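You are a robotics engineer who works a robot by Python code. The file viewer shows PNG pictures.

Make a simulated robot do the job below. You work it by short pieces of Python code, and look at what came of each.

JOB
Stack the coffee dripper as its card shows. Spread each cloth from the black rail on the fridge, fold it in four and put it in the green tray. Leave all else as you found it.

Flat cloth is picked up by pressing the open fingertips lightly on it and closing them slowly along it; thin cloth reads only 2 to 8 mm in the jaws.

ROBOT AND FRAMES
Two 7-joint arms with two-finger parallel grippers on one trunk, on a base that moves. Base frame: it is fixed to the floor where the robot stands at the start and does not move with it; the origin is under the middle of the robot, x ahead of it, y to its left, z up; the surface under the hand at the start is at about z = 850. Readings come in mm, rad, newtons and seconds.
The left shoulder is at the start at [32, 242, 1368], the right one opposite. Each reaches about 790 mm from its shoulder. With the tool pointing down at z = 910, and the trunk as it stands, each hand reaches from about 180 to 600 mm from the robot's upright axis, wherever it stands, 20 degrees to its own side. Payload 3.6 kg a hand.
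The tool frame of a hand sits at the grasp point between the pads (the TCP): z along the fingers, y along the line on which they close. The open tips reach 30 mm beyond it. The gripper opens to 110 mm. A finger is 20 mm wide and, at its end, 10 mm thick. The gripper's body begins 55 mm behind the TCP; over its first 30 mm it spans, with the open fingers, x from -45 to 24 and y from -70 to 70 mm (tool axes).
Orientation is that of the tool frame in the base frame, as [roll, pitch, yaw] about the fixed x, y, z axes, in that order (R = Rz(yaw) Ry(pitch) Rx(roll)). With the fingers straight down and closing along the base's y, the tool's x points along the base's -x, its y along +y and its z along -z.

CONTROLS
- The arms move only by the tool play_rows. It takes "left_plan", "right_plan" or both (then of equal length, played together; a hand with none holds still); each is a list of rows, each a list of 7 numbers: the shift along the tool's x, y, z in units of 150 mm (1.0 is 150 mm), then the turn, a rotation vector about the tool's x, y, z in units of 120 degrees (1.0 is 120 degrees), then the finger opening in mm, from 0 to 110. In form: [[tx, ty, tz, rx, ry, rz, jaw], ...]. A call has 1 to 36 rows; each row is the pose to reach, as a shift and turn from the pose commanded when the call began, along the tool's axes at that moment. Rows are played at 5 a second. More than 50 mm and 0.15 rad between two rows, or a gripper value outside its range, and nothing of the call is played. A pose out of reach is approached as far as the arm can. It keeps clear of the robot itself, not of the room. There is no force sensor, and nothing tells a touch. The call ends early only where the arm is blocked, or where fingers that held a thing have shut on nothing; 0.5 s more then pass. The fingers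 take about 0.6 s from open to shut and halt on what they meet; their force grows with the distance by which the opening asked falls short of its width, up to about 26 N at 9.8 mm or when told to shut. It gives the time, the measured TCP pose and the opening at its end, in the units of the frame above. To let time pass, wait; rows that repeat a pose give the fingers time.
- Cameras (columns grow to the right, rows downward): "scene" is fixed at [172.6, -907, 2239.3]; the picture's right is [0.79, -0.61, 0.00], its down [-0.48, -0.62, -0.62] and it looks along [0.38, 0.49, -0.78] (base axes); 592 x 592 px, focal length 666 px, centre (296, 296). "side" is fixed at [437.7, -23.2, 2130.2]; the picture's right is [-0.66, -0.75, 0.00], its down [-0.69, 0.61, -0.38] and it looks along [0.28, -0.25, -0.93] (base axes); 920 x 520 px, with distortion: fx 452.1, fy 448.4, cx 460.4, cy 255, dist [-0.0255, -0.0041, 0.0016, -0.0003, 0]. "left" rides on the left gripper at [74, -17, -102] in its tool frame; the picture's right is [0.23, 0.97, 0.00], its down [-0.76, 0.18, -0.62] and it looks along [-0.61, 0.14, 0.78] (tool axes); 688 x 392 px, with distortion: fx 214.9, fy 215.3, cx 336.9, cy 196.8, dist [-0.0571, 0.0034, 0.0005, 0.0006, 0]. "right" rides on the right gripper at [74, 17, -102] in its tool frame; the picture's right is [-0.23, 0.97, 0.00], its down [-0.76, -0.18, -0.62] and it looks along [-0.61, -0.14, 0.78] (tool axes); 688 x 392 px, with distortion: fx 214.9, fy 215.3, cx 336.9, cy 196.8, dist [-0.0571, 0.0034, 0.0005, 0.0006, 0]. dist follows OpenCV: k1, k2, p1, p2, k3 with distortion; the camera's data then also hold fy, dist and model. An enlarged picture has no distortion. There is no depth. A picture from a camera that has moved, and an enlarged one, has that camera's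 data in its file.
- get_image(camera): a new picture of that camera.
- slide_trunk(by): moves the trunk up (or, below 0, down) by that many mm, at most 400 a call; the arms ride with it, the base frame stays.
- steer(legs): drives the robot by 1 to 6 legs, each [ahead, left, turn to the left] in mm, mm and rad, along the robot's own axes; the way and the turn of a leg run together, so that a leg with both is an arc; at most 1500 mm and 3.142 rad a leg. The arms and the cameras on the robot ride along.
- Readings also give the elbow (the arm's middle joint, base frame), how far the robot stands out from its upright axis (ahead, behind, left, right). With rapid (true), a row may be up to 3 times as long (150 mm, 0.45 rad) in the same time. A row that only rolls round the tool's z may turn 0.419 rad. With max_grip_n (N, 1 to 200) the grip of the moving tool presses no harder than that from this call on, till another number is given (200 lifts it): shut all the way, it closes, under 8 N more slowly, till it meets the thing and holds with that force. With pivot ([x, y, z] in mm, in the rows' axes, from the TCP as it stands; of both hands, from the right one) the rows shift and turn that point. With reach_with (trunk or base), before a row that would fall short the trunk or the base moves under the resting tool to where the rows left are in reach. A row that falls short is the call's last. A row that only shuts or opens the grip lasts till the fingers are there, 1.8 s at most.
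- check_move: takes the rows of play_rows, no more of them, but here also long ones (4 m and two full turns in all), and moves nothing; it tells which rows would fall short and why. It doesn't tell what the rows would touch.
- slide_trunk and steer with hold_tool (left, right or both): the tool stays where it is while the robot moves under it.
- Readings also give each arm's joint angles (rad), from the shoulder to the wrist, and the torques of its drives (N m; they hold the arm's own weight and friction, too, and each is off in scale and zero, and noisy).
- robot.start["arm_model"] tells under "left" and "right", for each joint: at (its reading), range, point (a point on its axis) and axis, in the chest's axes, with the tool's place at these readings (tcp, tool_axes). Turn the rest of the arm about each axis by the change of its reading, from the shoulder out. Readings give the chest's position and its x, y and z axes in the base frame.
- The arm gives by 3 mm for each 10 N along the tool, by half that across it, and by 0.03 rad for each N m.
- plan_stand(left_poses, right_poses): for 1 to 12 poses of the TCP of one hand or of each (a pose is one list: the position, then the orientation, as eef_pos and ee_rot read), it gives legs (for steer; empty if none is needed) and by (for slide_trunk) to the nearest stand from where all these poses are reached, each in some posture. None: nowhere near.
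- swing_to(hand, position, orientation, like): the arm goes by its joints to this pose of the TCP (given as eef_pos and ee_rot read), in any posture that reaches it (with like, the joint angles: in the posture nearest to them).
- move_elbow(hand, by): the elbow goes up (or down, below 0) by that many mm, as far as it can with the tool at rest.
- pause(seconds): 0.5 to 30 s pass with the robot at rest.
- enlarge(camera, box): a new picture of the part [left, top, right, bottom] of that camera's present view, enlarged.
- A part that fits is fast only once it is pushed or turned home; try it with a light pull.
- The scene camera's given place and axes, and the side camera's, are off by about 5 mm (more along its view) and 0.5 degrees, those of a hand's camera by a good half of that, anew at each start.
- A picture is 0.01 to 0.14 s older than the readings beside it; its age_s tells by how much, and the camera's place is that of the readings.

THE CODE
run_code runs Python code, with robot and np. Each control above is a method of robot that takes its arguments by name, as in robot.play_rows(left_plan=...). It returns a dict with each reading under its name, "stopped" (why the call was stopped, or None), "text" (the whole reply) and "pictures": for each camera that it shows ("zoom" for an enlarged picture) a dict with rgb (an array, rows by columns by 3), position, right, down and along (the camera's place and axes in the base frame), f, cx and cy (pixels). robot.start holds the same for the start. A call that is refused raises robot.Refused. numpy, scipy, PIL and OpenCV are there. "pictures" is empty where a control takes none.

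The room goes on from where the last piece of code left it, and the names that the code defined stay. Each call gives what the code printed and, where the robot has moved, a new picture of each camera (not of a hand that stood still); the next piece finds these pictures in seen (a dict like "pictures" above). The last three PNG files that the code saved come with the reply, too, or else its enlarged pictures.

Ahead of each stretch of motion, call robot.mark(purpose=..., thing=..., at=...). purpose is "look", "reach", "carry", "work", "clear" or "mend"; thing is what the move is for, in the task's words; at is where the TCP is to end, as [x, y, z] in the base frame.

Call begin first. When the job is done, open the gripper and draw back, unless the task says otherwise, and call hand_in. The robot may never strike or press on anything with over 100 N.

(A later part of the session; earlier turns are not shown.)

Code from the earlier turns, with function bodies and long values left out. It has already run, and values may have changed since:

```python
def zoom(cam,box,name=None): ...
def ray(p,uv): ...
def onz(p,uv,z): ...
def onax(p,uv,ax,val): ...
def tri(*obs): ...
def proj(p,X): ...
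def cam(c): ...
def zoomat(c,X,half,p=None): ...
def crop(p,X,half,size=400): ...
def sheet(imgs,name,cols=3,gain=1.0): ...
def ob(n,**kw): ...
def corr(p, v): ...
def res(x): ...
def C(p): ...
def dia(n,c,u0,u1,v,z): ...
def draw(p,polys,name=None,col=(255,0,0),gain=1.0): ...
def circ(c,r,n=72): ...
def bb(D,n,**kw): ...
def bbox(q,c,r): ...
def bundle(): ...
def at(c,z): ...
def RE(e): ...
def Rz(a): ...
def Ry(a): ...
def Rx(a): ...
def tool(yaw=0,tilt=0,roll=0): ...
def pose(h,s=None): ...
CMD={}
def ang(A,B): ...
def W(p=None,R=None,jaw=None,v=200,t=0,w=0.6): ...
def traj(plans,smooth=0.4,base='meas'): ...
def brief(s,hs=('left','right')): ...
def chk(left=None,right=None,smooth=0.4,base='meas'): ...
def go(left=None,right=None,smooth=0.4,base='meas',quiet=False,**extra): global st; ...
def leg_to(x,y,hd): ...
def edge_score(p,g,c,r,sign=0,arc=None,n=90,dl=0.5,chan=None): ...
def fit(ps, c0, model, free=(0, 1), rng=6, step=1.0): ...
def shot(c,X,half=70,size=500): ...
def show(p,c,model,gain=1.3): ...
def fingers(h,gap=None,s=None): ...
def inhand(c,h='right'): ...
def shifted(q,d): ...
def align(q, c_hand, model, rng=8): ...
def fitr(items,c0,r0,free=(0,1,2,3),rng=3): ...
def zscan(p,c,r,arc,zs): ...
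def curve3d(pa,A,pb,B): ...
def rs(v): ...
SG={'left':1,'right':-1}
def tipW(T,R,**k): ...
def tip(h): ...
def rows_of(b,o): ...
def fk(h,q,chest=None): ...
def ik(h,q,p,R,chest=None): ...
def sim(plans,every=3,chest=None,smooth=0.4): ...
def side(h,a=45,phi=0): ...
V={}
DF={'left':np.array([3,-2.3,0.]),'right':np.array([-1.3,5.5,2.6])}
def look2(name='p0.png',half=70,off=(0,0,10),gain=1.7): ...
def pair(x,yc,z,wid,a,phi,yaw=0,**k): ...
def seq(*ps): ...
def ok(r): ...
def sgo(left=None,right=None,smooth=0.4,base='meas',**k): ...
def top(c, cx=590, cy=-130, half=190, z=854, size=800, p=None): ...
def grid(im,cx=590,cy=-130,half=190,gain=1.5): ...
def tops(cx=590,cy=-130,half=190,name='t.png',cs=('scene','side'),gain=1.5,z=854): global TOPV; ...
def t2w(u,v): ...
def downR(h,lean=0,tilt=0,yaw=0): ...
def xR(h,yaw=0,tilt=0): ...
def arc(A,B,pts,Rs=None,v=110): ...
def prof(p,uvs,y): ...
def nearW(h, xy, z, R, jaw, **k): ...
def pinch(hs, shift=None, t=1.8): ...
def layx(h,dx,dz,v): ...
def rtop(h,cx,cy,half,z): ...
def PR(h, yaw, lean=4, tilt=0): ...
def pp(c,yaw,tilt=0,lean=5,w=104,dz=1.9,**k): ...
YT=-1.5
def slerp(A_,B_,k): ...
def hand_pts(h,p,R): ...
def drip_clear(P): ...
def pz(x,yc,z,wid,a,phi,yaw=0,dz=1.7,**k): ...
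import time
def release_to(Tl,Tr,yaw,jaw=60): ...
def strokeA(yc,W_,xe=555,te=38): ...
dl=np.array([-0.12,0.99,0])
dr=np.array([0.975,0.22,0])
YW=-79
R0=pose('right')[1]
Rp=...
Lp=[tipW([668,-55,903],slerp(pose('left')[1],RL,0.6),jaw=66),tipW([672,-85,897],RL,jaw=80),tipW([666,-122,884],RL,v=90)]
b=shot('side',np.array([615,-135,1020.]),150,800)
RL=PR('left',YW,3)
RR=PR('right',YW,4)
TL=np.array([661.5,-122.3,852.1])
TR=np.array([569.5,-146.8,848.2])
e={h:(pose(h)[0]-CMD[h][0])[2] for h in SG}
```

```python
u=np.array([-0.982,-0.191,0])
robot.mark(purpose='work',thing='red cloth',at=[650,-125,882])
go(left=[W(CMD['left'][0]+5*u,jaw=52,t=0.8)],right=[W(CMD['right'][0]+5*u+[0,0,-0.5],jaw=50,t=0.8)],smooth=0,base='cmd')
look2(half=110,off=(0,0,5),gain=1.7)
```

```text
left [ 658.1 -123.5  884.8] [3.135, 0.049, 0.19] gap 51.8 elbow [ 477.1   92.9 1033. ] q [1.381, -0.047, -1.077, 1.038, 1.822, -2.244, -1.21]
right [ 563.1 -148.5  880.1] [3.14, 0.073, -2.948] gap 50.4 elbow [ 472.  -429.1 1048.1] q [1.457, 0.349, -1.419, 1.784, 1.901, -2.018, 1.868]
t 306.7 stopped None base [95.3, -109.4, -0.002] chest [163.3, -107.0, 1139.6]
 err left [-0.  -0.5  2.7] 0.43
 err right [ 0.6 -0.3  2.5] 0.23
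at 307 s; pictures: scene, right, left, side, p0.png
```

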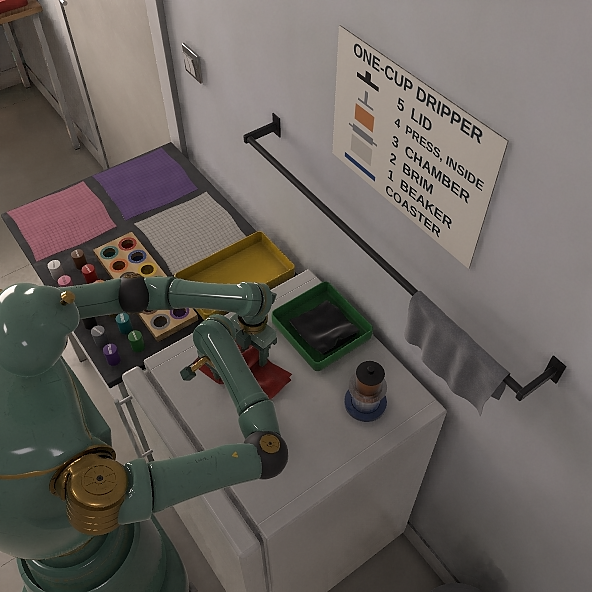

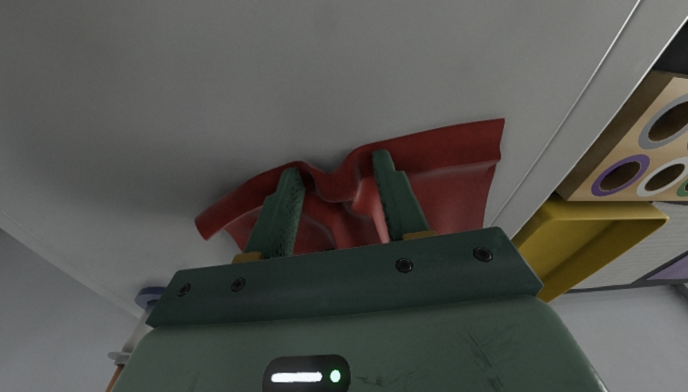

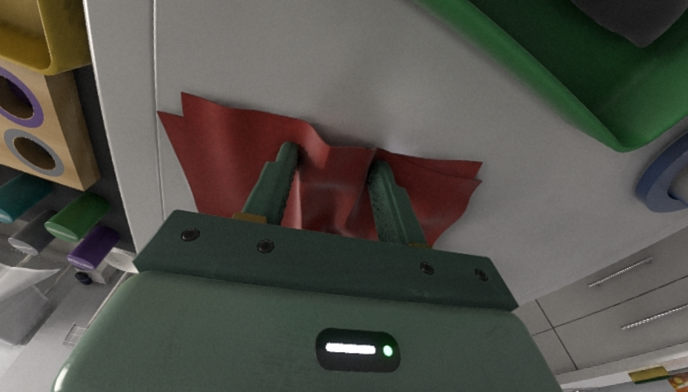

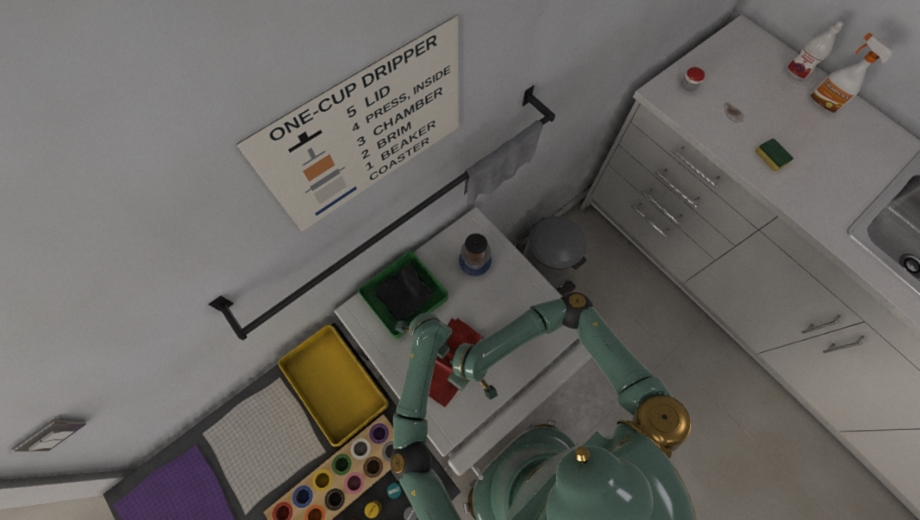

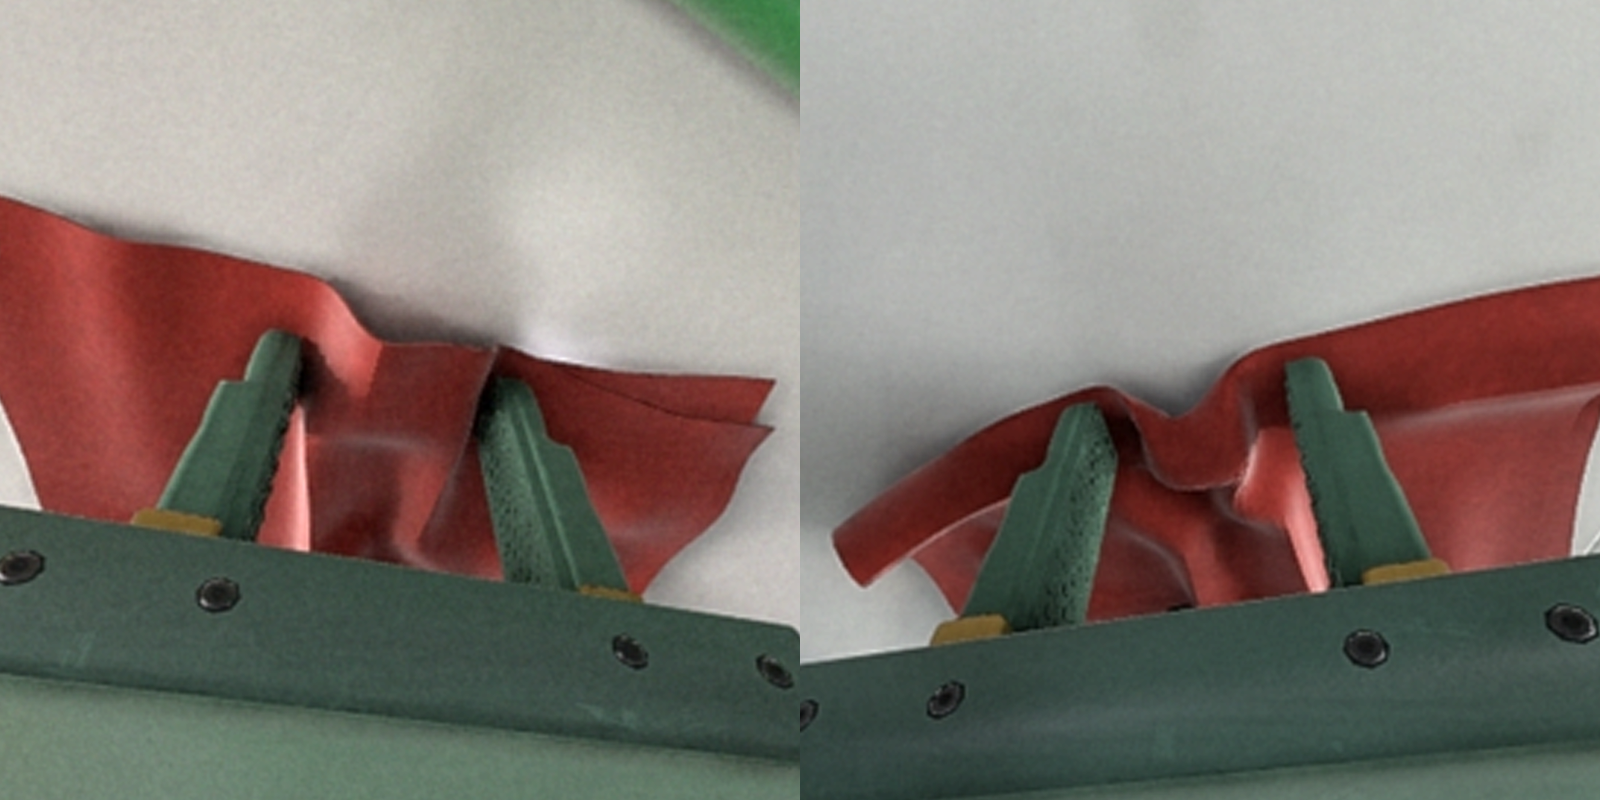

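```python
go(left=[W(CMD['left'][0]+9*u,jaw=0,t=1.4)],right=[W(CMD['right'][0]+9*u,jaw=0,t=1.4)],smooth=0,base='cmd')
look2(half=110,off=(0,0,5),gain=1.7)
a=shot('scene',np.array([610,-135,870.]),130,800); b=shot('side',np.array([610,-135,870.]),130,800)
sheet([a['rgb'],b['rgb']],'p1.png',2,1.6)
```

```text
left [ 649.2 -124.4  885. ] [3.141, 0.047, 0.185] gap 9.6 elbow [ 476.    98.  1029.9] q [1.374, -0.031, -1.093, 1.093, 1.848, -2.265, -1.161]
right [ 554.  -149.8  879.7] [3.134, 0.075, -2.949] gap 4.3 elbow [ 471.  -434.1 1048.2] q [1.457, 0.367, -1.426, 1.827, 1.899, -2.009, 1.894]
t 308.4 stopped None base [95.3, -109.4, -0.002] chest [163.3, -106.9, 1139.7]
 err left [-0.1  0.3  2.9] 0.5
 err right [0.3 0.1 2.1] 0.53
at 308 s; pictures: scene, right, left, side, p0.png, p1.png
```

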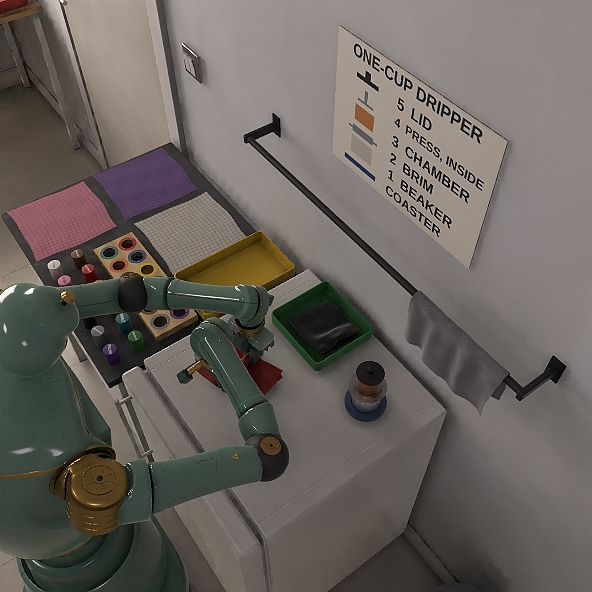

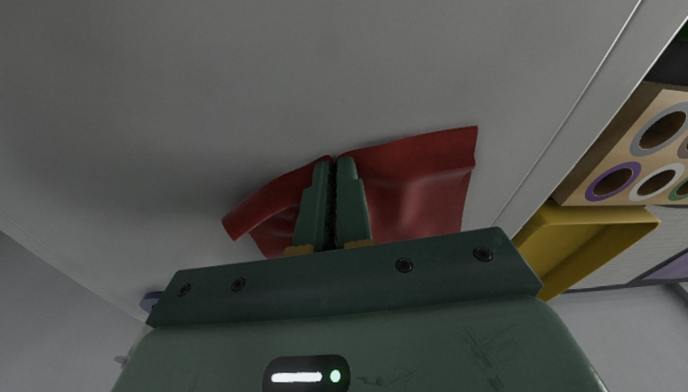

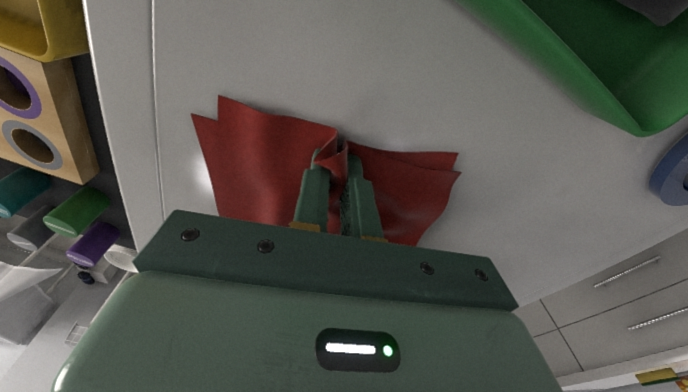

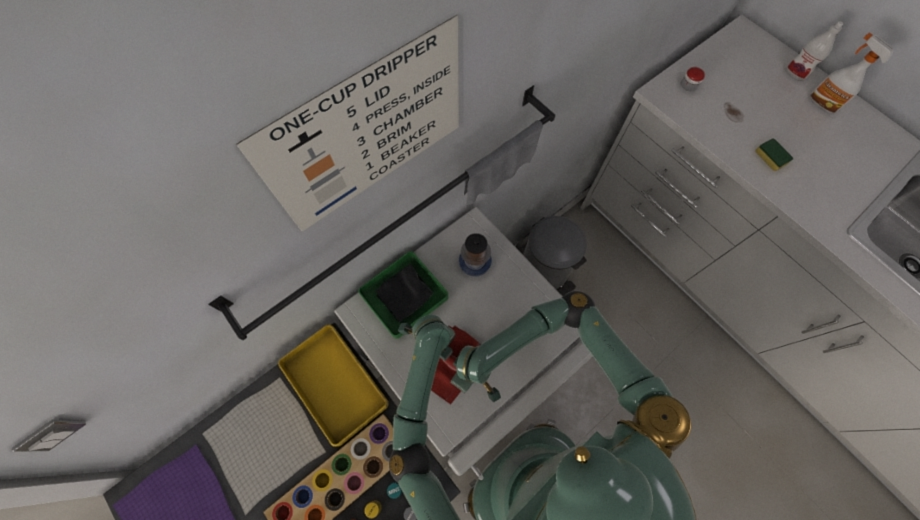

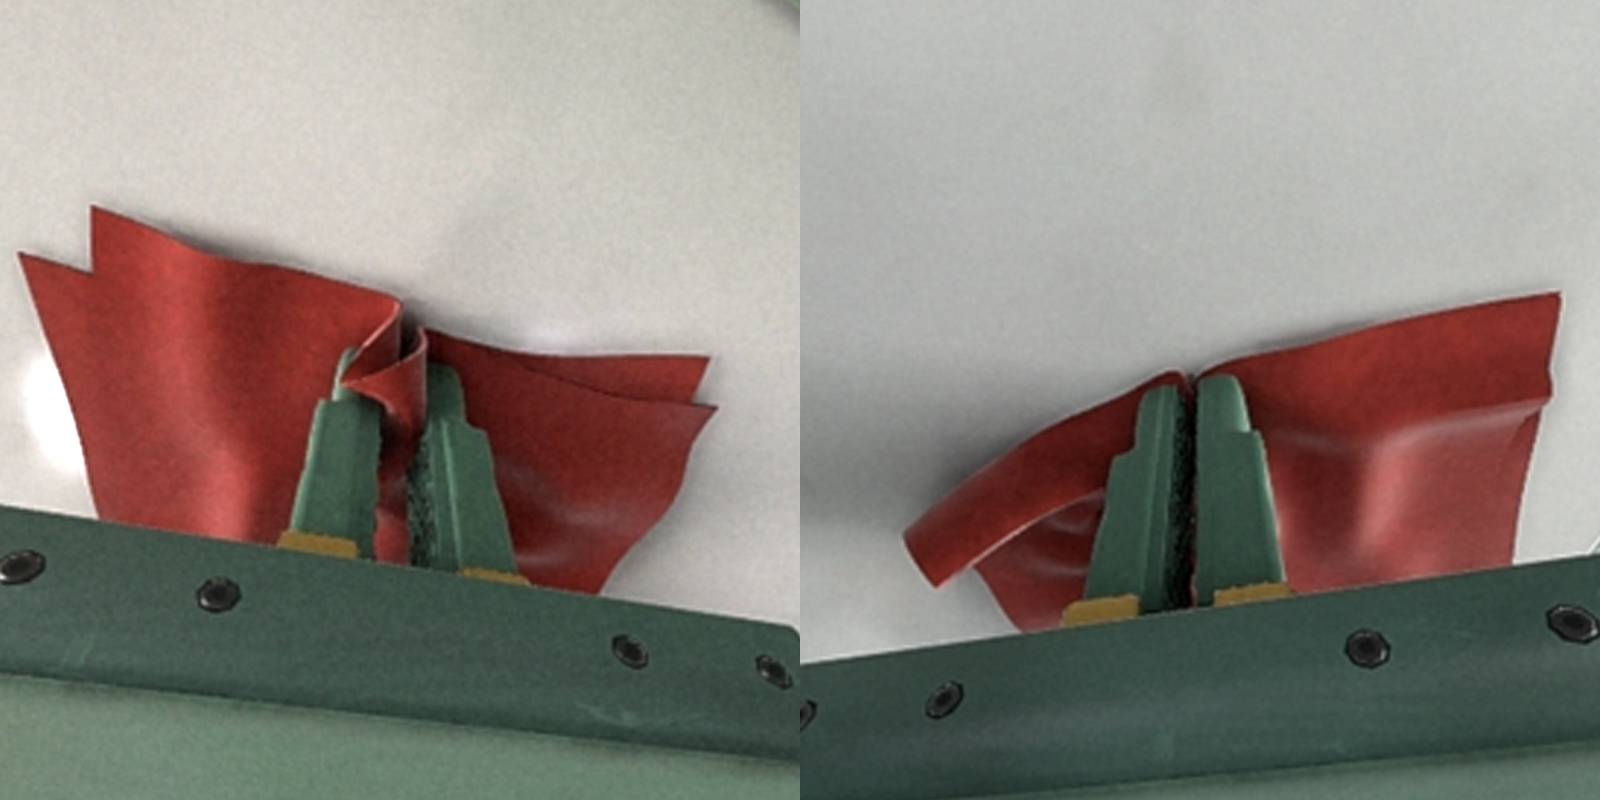

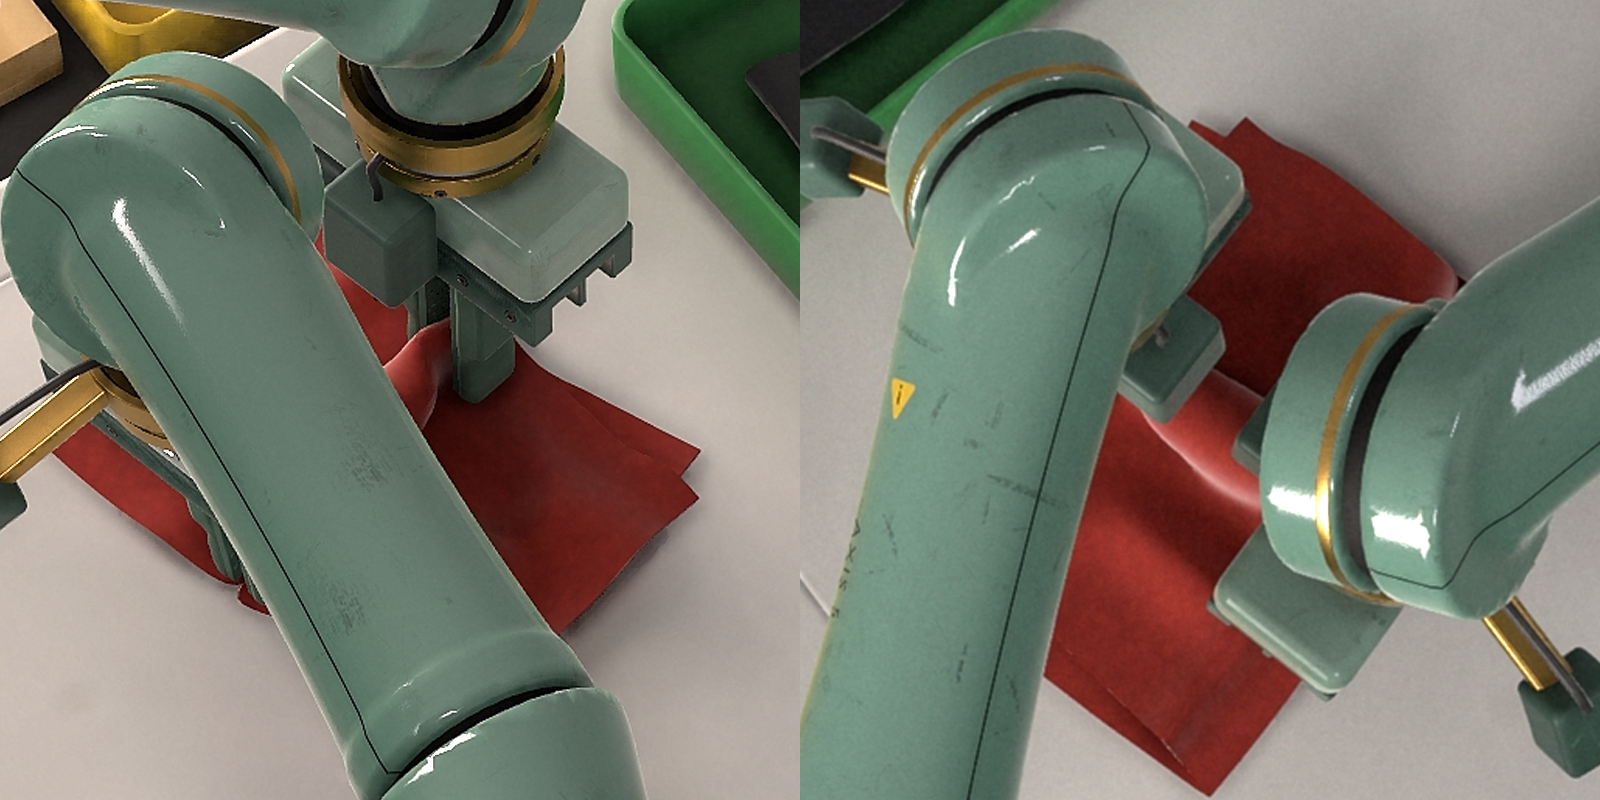

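```python
c0=(tip('left')+tip('right'))/2; d=tip('left')-tip('right'); W2=np.linalg.norm(d[:2]); y0=np.degrees(np.arctan2(d[1],d[0]))-90; print(c0,W2,y0)
P=seq(pp([c0[0],c0[1],895],-77,0,5,W2,2.4,v=80),pp([c0[0]+3,c0[1],956],-74,0,6,W2,2.2,v=110))
robot.mark(purpose='work',thing='red cloth',at=[652,-123,988])
sgo(**P)
look2(half=100,off=(0,0,-25),gain=1.7)
a=shot('scene',np.array([605,-135,900.]),130,800); b=shot('side',np.array([605,-135,900.]),130,800)
sheet([a['rgb'],b['rgb']],'p1.png',2,1.6)
```

```text
[ 602.  -136.9  852.4] 94.86529492779026 -75.05220415068781
8 rows: every row is in reach
left [ 654.  -123.6  984.7] [3.14, 0.105, 0.287] gap 4.8 elbow [ 493.    97.  1101.3] q [1.611, -0.033, -1.124, 1.028, 2.229, -2.429, -0.92]
right [ 556.8 -150.6  982.2] [-3.138, 0.101, -2.861] gap 3.8 elbow [ 483.2 -434.9 1124.2] q [1.705, 0.368, -1.389, 1.859, 2.187, -2.108, 1.908]
t 310.5 stopped None base [95.2, -109.4, -0.002] chest [164.0, -107.1, 1140.3]
 err left [ 0.4 -0.6 -3.3] 0.46
 err right [ 0.4  0.3 -1.4] 0.3
at 312 s; pictures: scene, right, left, side, p0.png, p1.png
```

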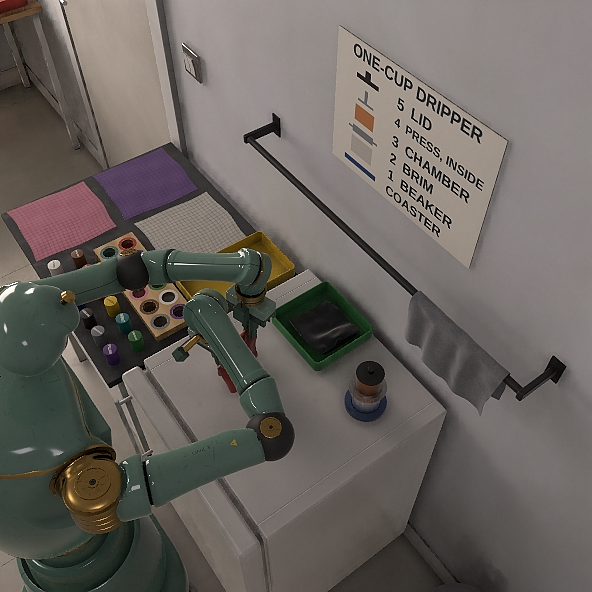

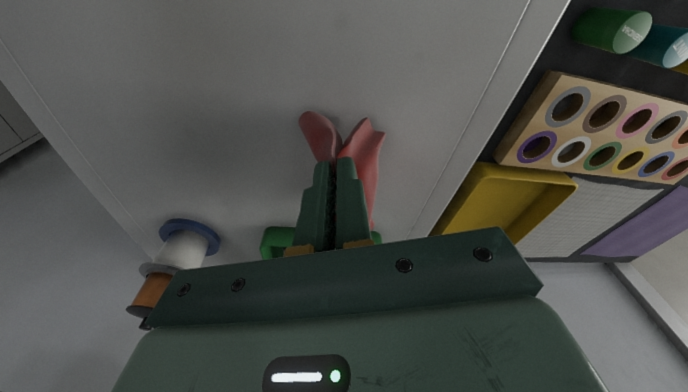

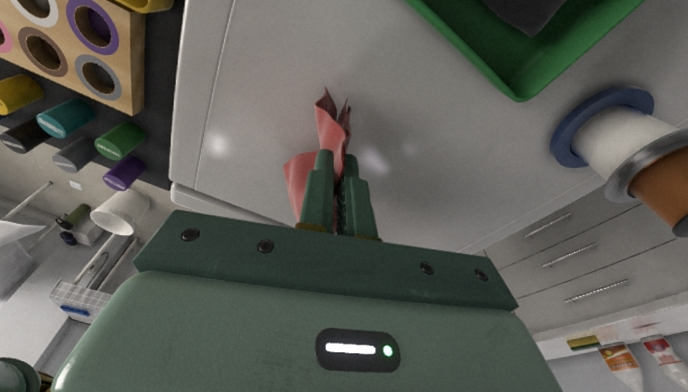

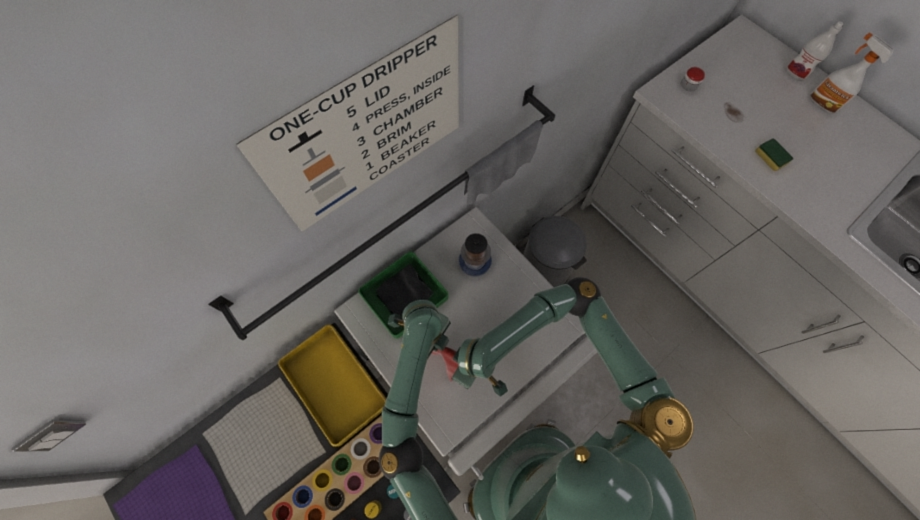

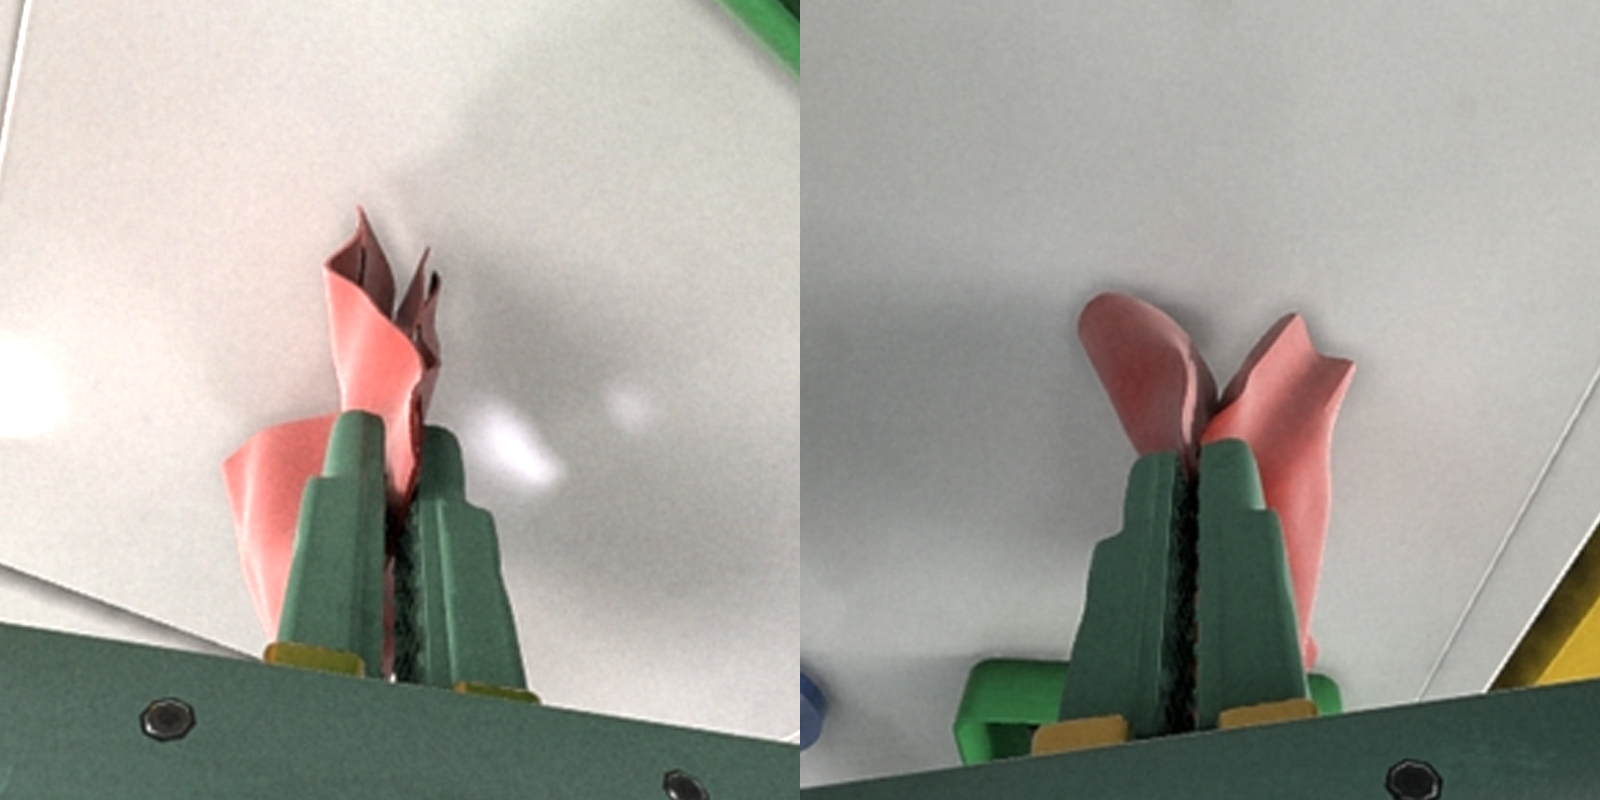

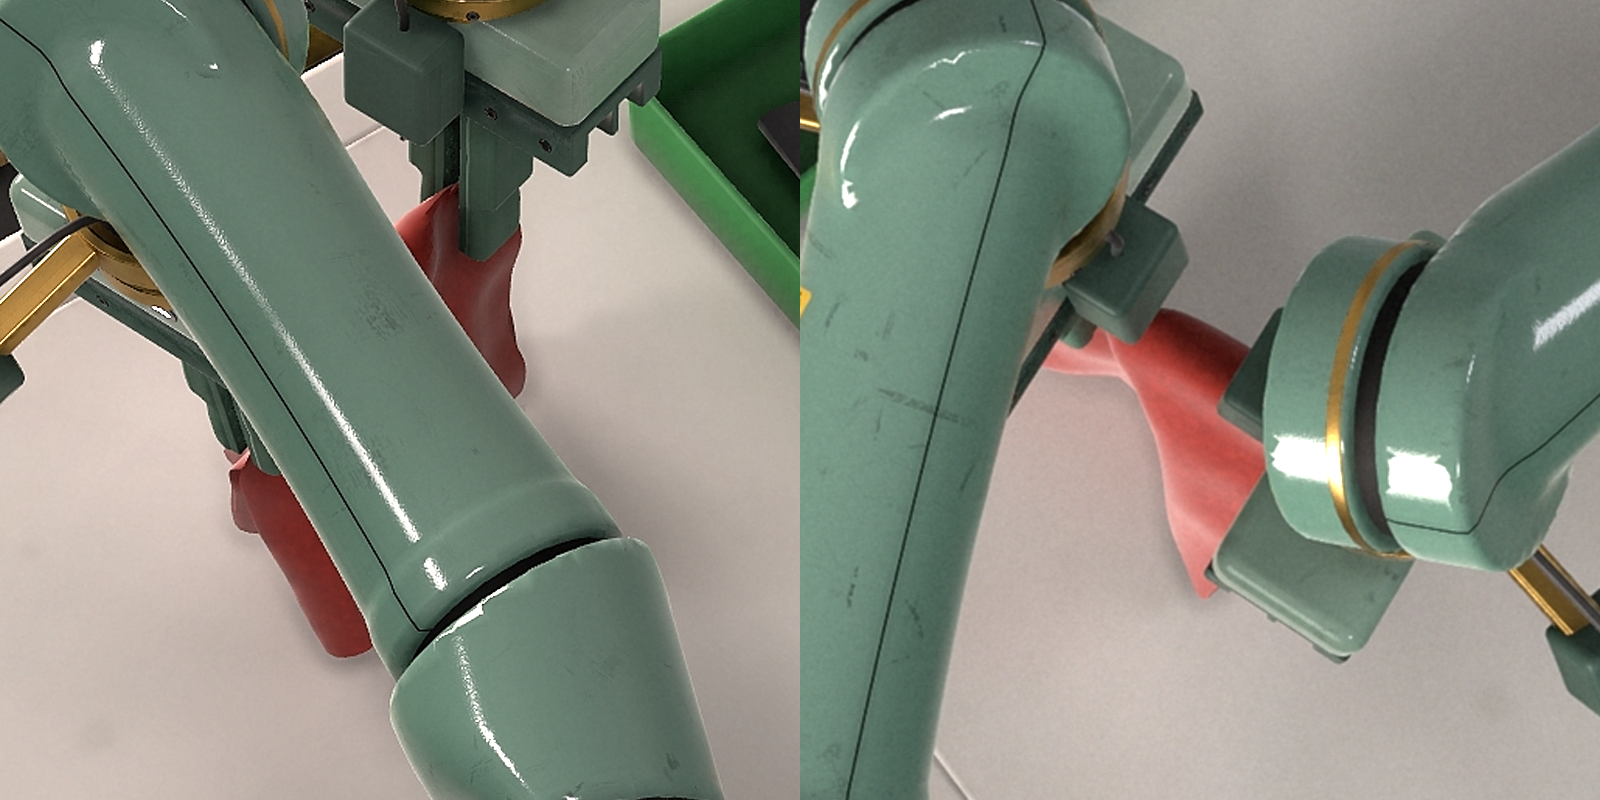

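```python
W3=98
P=seq(pp([625,-143,990],-55,8,6,96,2,v=150),pp([670,-155,1003],-28,22,6,97,2,v=150),pp([735,-163,1005],-6,38,6,W3,2,v=160),pp([810,-167,998],-1.5,53,6,W3,2,v=160),pp([885,-167,982],-1.5,62,6,W3,2,v=110))
print(drip_clear(P))
robot.mark(purpose='carry',thing='red cloth',at=[858,-219,994])
sgo(**P)
time.sleep(0.8)
look2(half=110,off=(10,0,-35),gain=1.9)
a=shot('scene',np.array([870,-165,920.]),130,800); b=shot('side',np.array([870,-165,920.]),130,800)
sheet([a['rgb'],b['rgb']],'p1.png',2,1.7)
```

```text
{'left': 196, 'right': 40}
20 rows: every row is in reach
left [ 860.  -114.4  997.4] [2.063, 0.049, 1.451] gap 4.8 elbow [ 487.9  112.9 1065.1] q [1.503, 0.019, -1.216, 0.96, 0.63, -1.087, -0.258]
right [ 857.4 -218.5  992.7] [-2.065, 0.045, -1.506] gap 3.8 elbow [ 468.2 -409.  1023.1] q [1.337, 0.269, -0.977, 1.234, 0.618, -1.169, -0.407]
t 316.0 stopped None base [95.2, -109.4, -0.002] chest [164.1, -107.0, 1140.0]
 err left [-0.  -0.2 -0.6] 0.34
 err right [ 0.1 -0.1 -1.3] 0.51
at 316 s; pictures: scene, right, left, side, p0.png, p1.png
```

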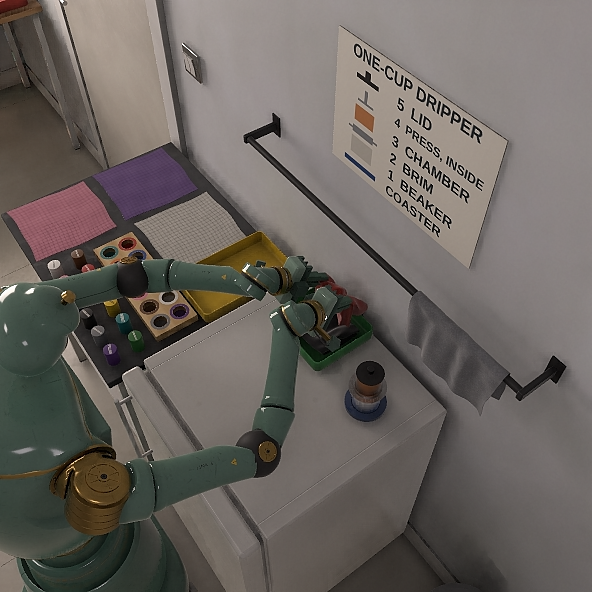

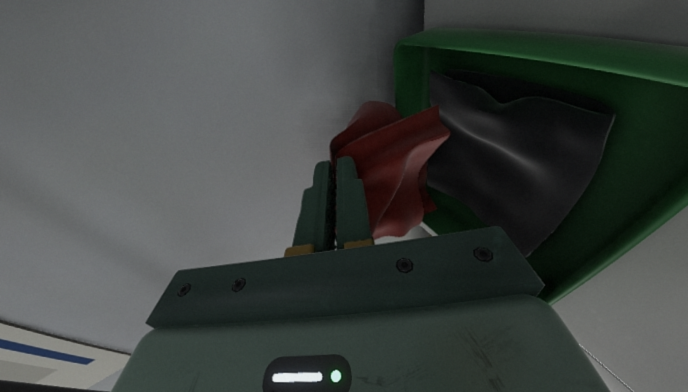

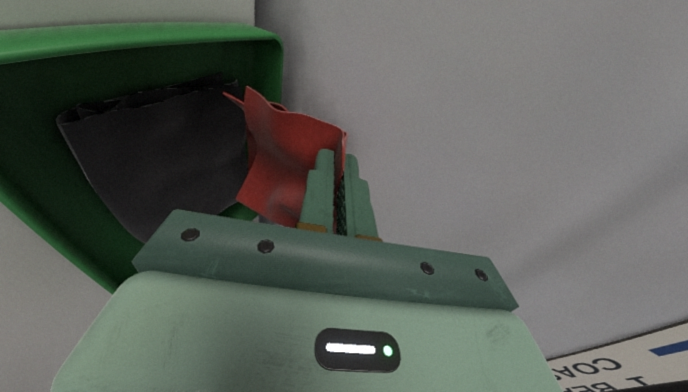

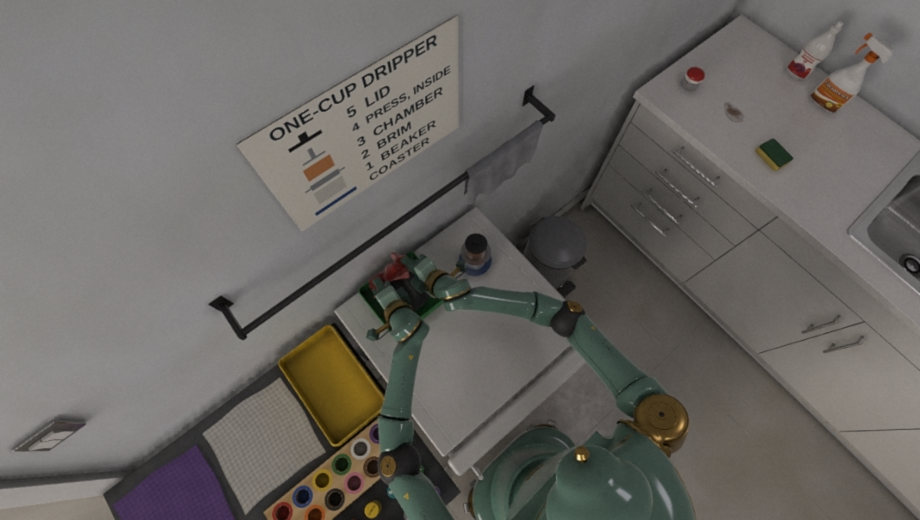

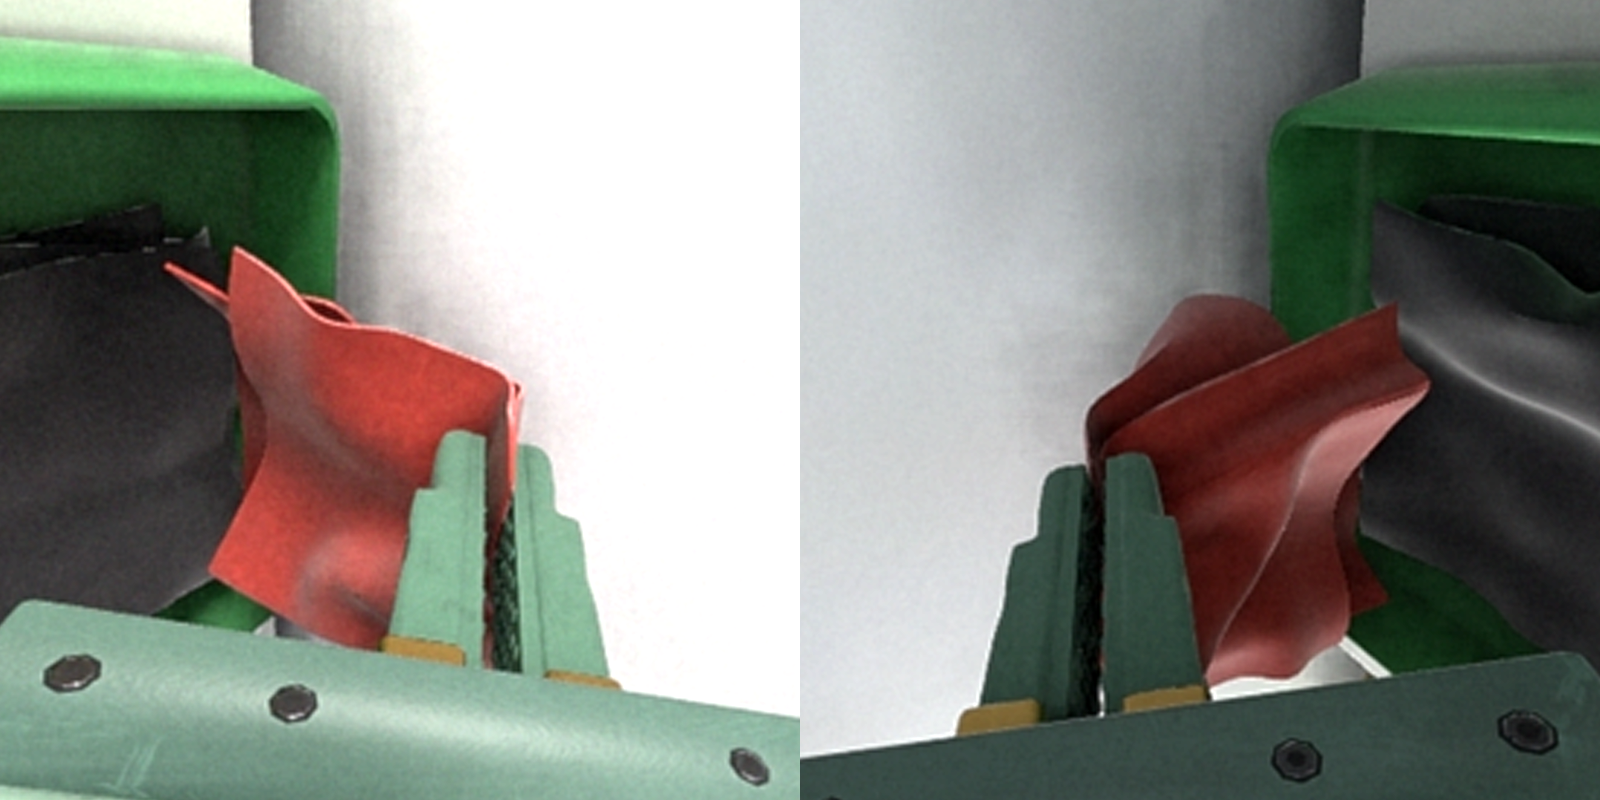

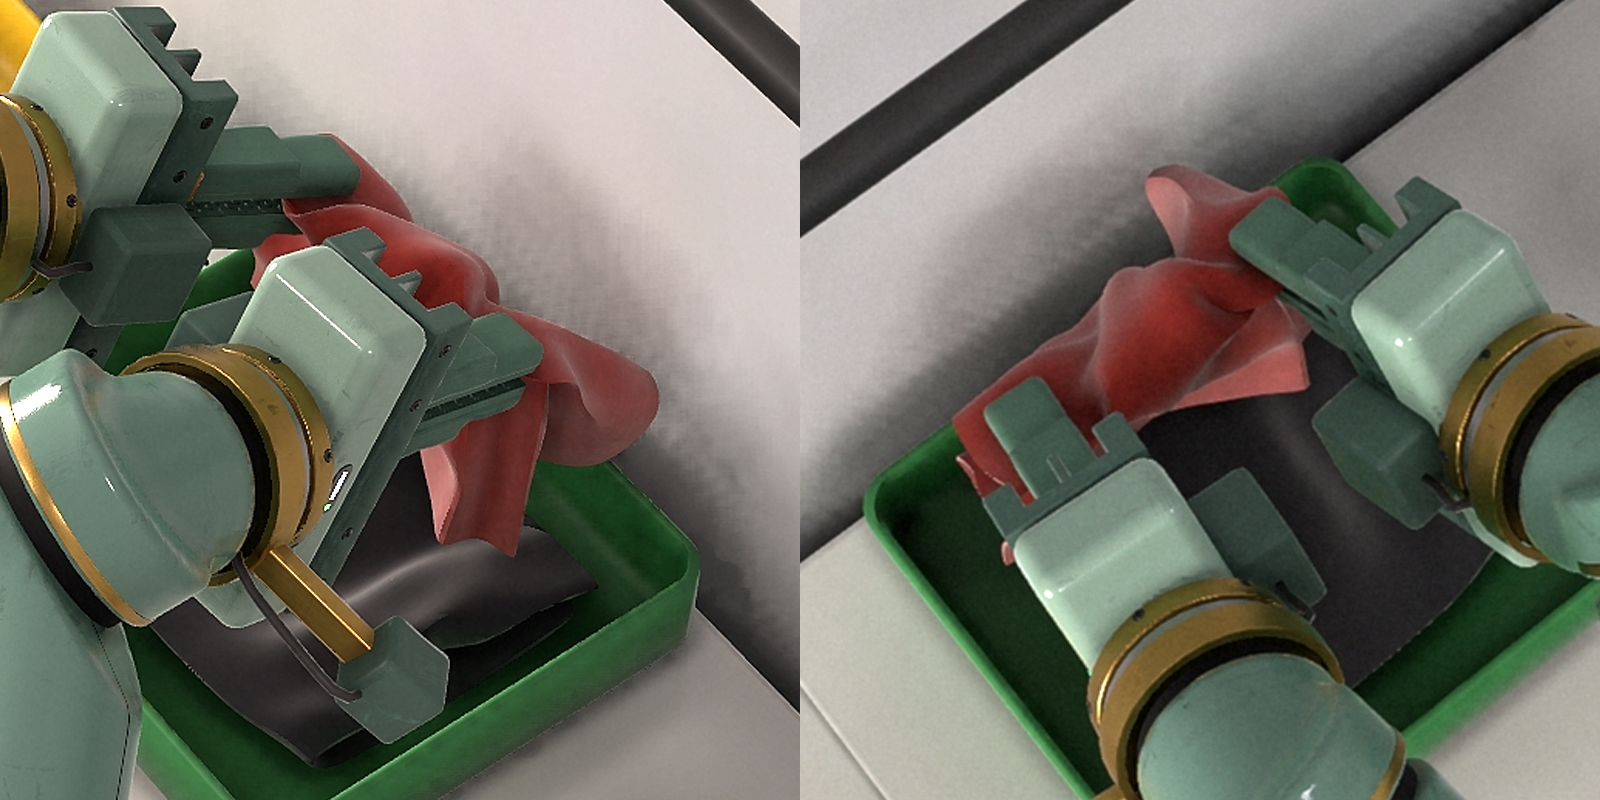

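```python
Lf=shifted(V['left'],-DF['left']); Rf=shifted(V['right'],-DF['right'])
print('near R corner',tri((a,(514,556)),(Rf,(597,305))))
print('near R ridge',tri((a,(440,547)),(Rf,(630,383)),(b,(508,388)),(Lf,(209,572))))
print('L a',tri((Lf,(167,265)),(b,(207,565)),(Rf,(588,602))))
print('L b',tri((Lf,(237,248)),(b,(158,457))))
print('far R',tri((a,(640,440)),(b,(352,175))), tri((a,(590,465)),(Rf,(470,310))))
print('black FR top',tri((a,(598,586)),(Rf,(577,203))),'black NR top',onax(a,(318,752),0,800))
print(tip('left'),tip('right'))
```

```text
near R corner (array([ 902.2, -206.3,  863.1]), array([2.1, 2.1]))
near R ridge (array([ 869.5, -203.4,  893.2]), array([1.5, 4.9, 1.5, 3.5]))
L a (array([885.3, -96.6, 882.7]), array([7.2, 9.8, 6.8]))
L b (array([ 933.6, -108.5,  865.1]), array([9.4, 9.4]))
far R (array([ 958.1, -209.6,  893.9]), array([7.1, 7.1])) (array([ 933.3, -207.2,  888.1]), array([2.7, 2.7]))
black FR top (array([ 914.2, -234.1,  863.6]), array([3.2, 3.2])) black NR top [ 800.  -225.1  865.6]
[ 886.2 -118.2  983.2] [ 883.7 -216.2  978.5]
at 316 s; pictures: none, as the robot has not moved
```

```python
P=seq(pp([902,-166,974],YT,64,6,W3+1,2,v=70),pp([892,-166,958],YT,62,6,W3+2,2,v=60),pp([857,-166,925],YT,55,6,W3+2,2,v=80),pp([820,-166,891],YT,46,6,W3+2,2,v=70))
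print(drip_clear(P))
sgo(**P)
look2(half=110,off=(30,0,-10),gain=2.0)
a=shot('scene',np.array([850,-160,885.]),130,800); b=shot('side',np.array([850,-160,885.]),130,800)
sheet([a['rgb'],b['rgb']],'p1.png',2,1.7)
```

```text
{'left': 196, 'right': 32}
11 rows: every row is in reach
left [ 800.2 -112.1  913.3] [2.332, 0.07, 1.464] gap 4.6 elbow [ 475.9  130.9 1023.1] q [1.358, 0.075, -1.18, 1.136, 0.826, -1.332, -0.223]
right [ 797.9 -217.7  909.8] [-2.333, 0.075, -1.518] gap 3.8 elbow [ 448.1 -423.9  988. ] q [1.203, 0.316, -0.963, 1.375, 0.827, -1.4, -0.34]
t 319.1 stopped None base [95.2, -109.4, -0.002] chest [164.1, -107.0, 1140.1]
 err left [ 0.3  0.2 -0.4] 0.39
 err right [0.7 0.9 0.1] 0.29
at 319 s; pictures: scene, right, left, side, p0.png, p1.png
```

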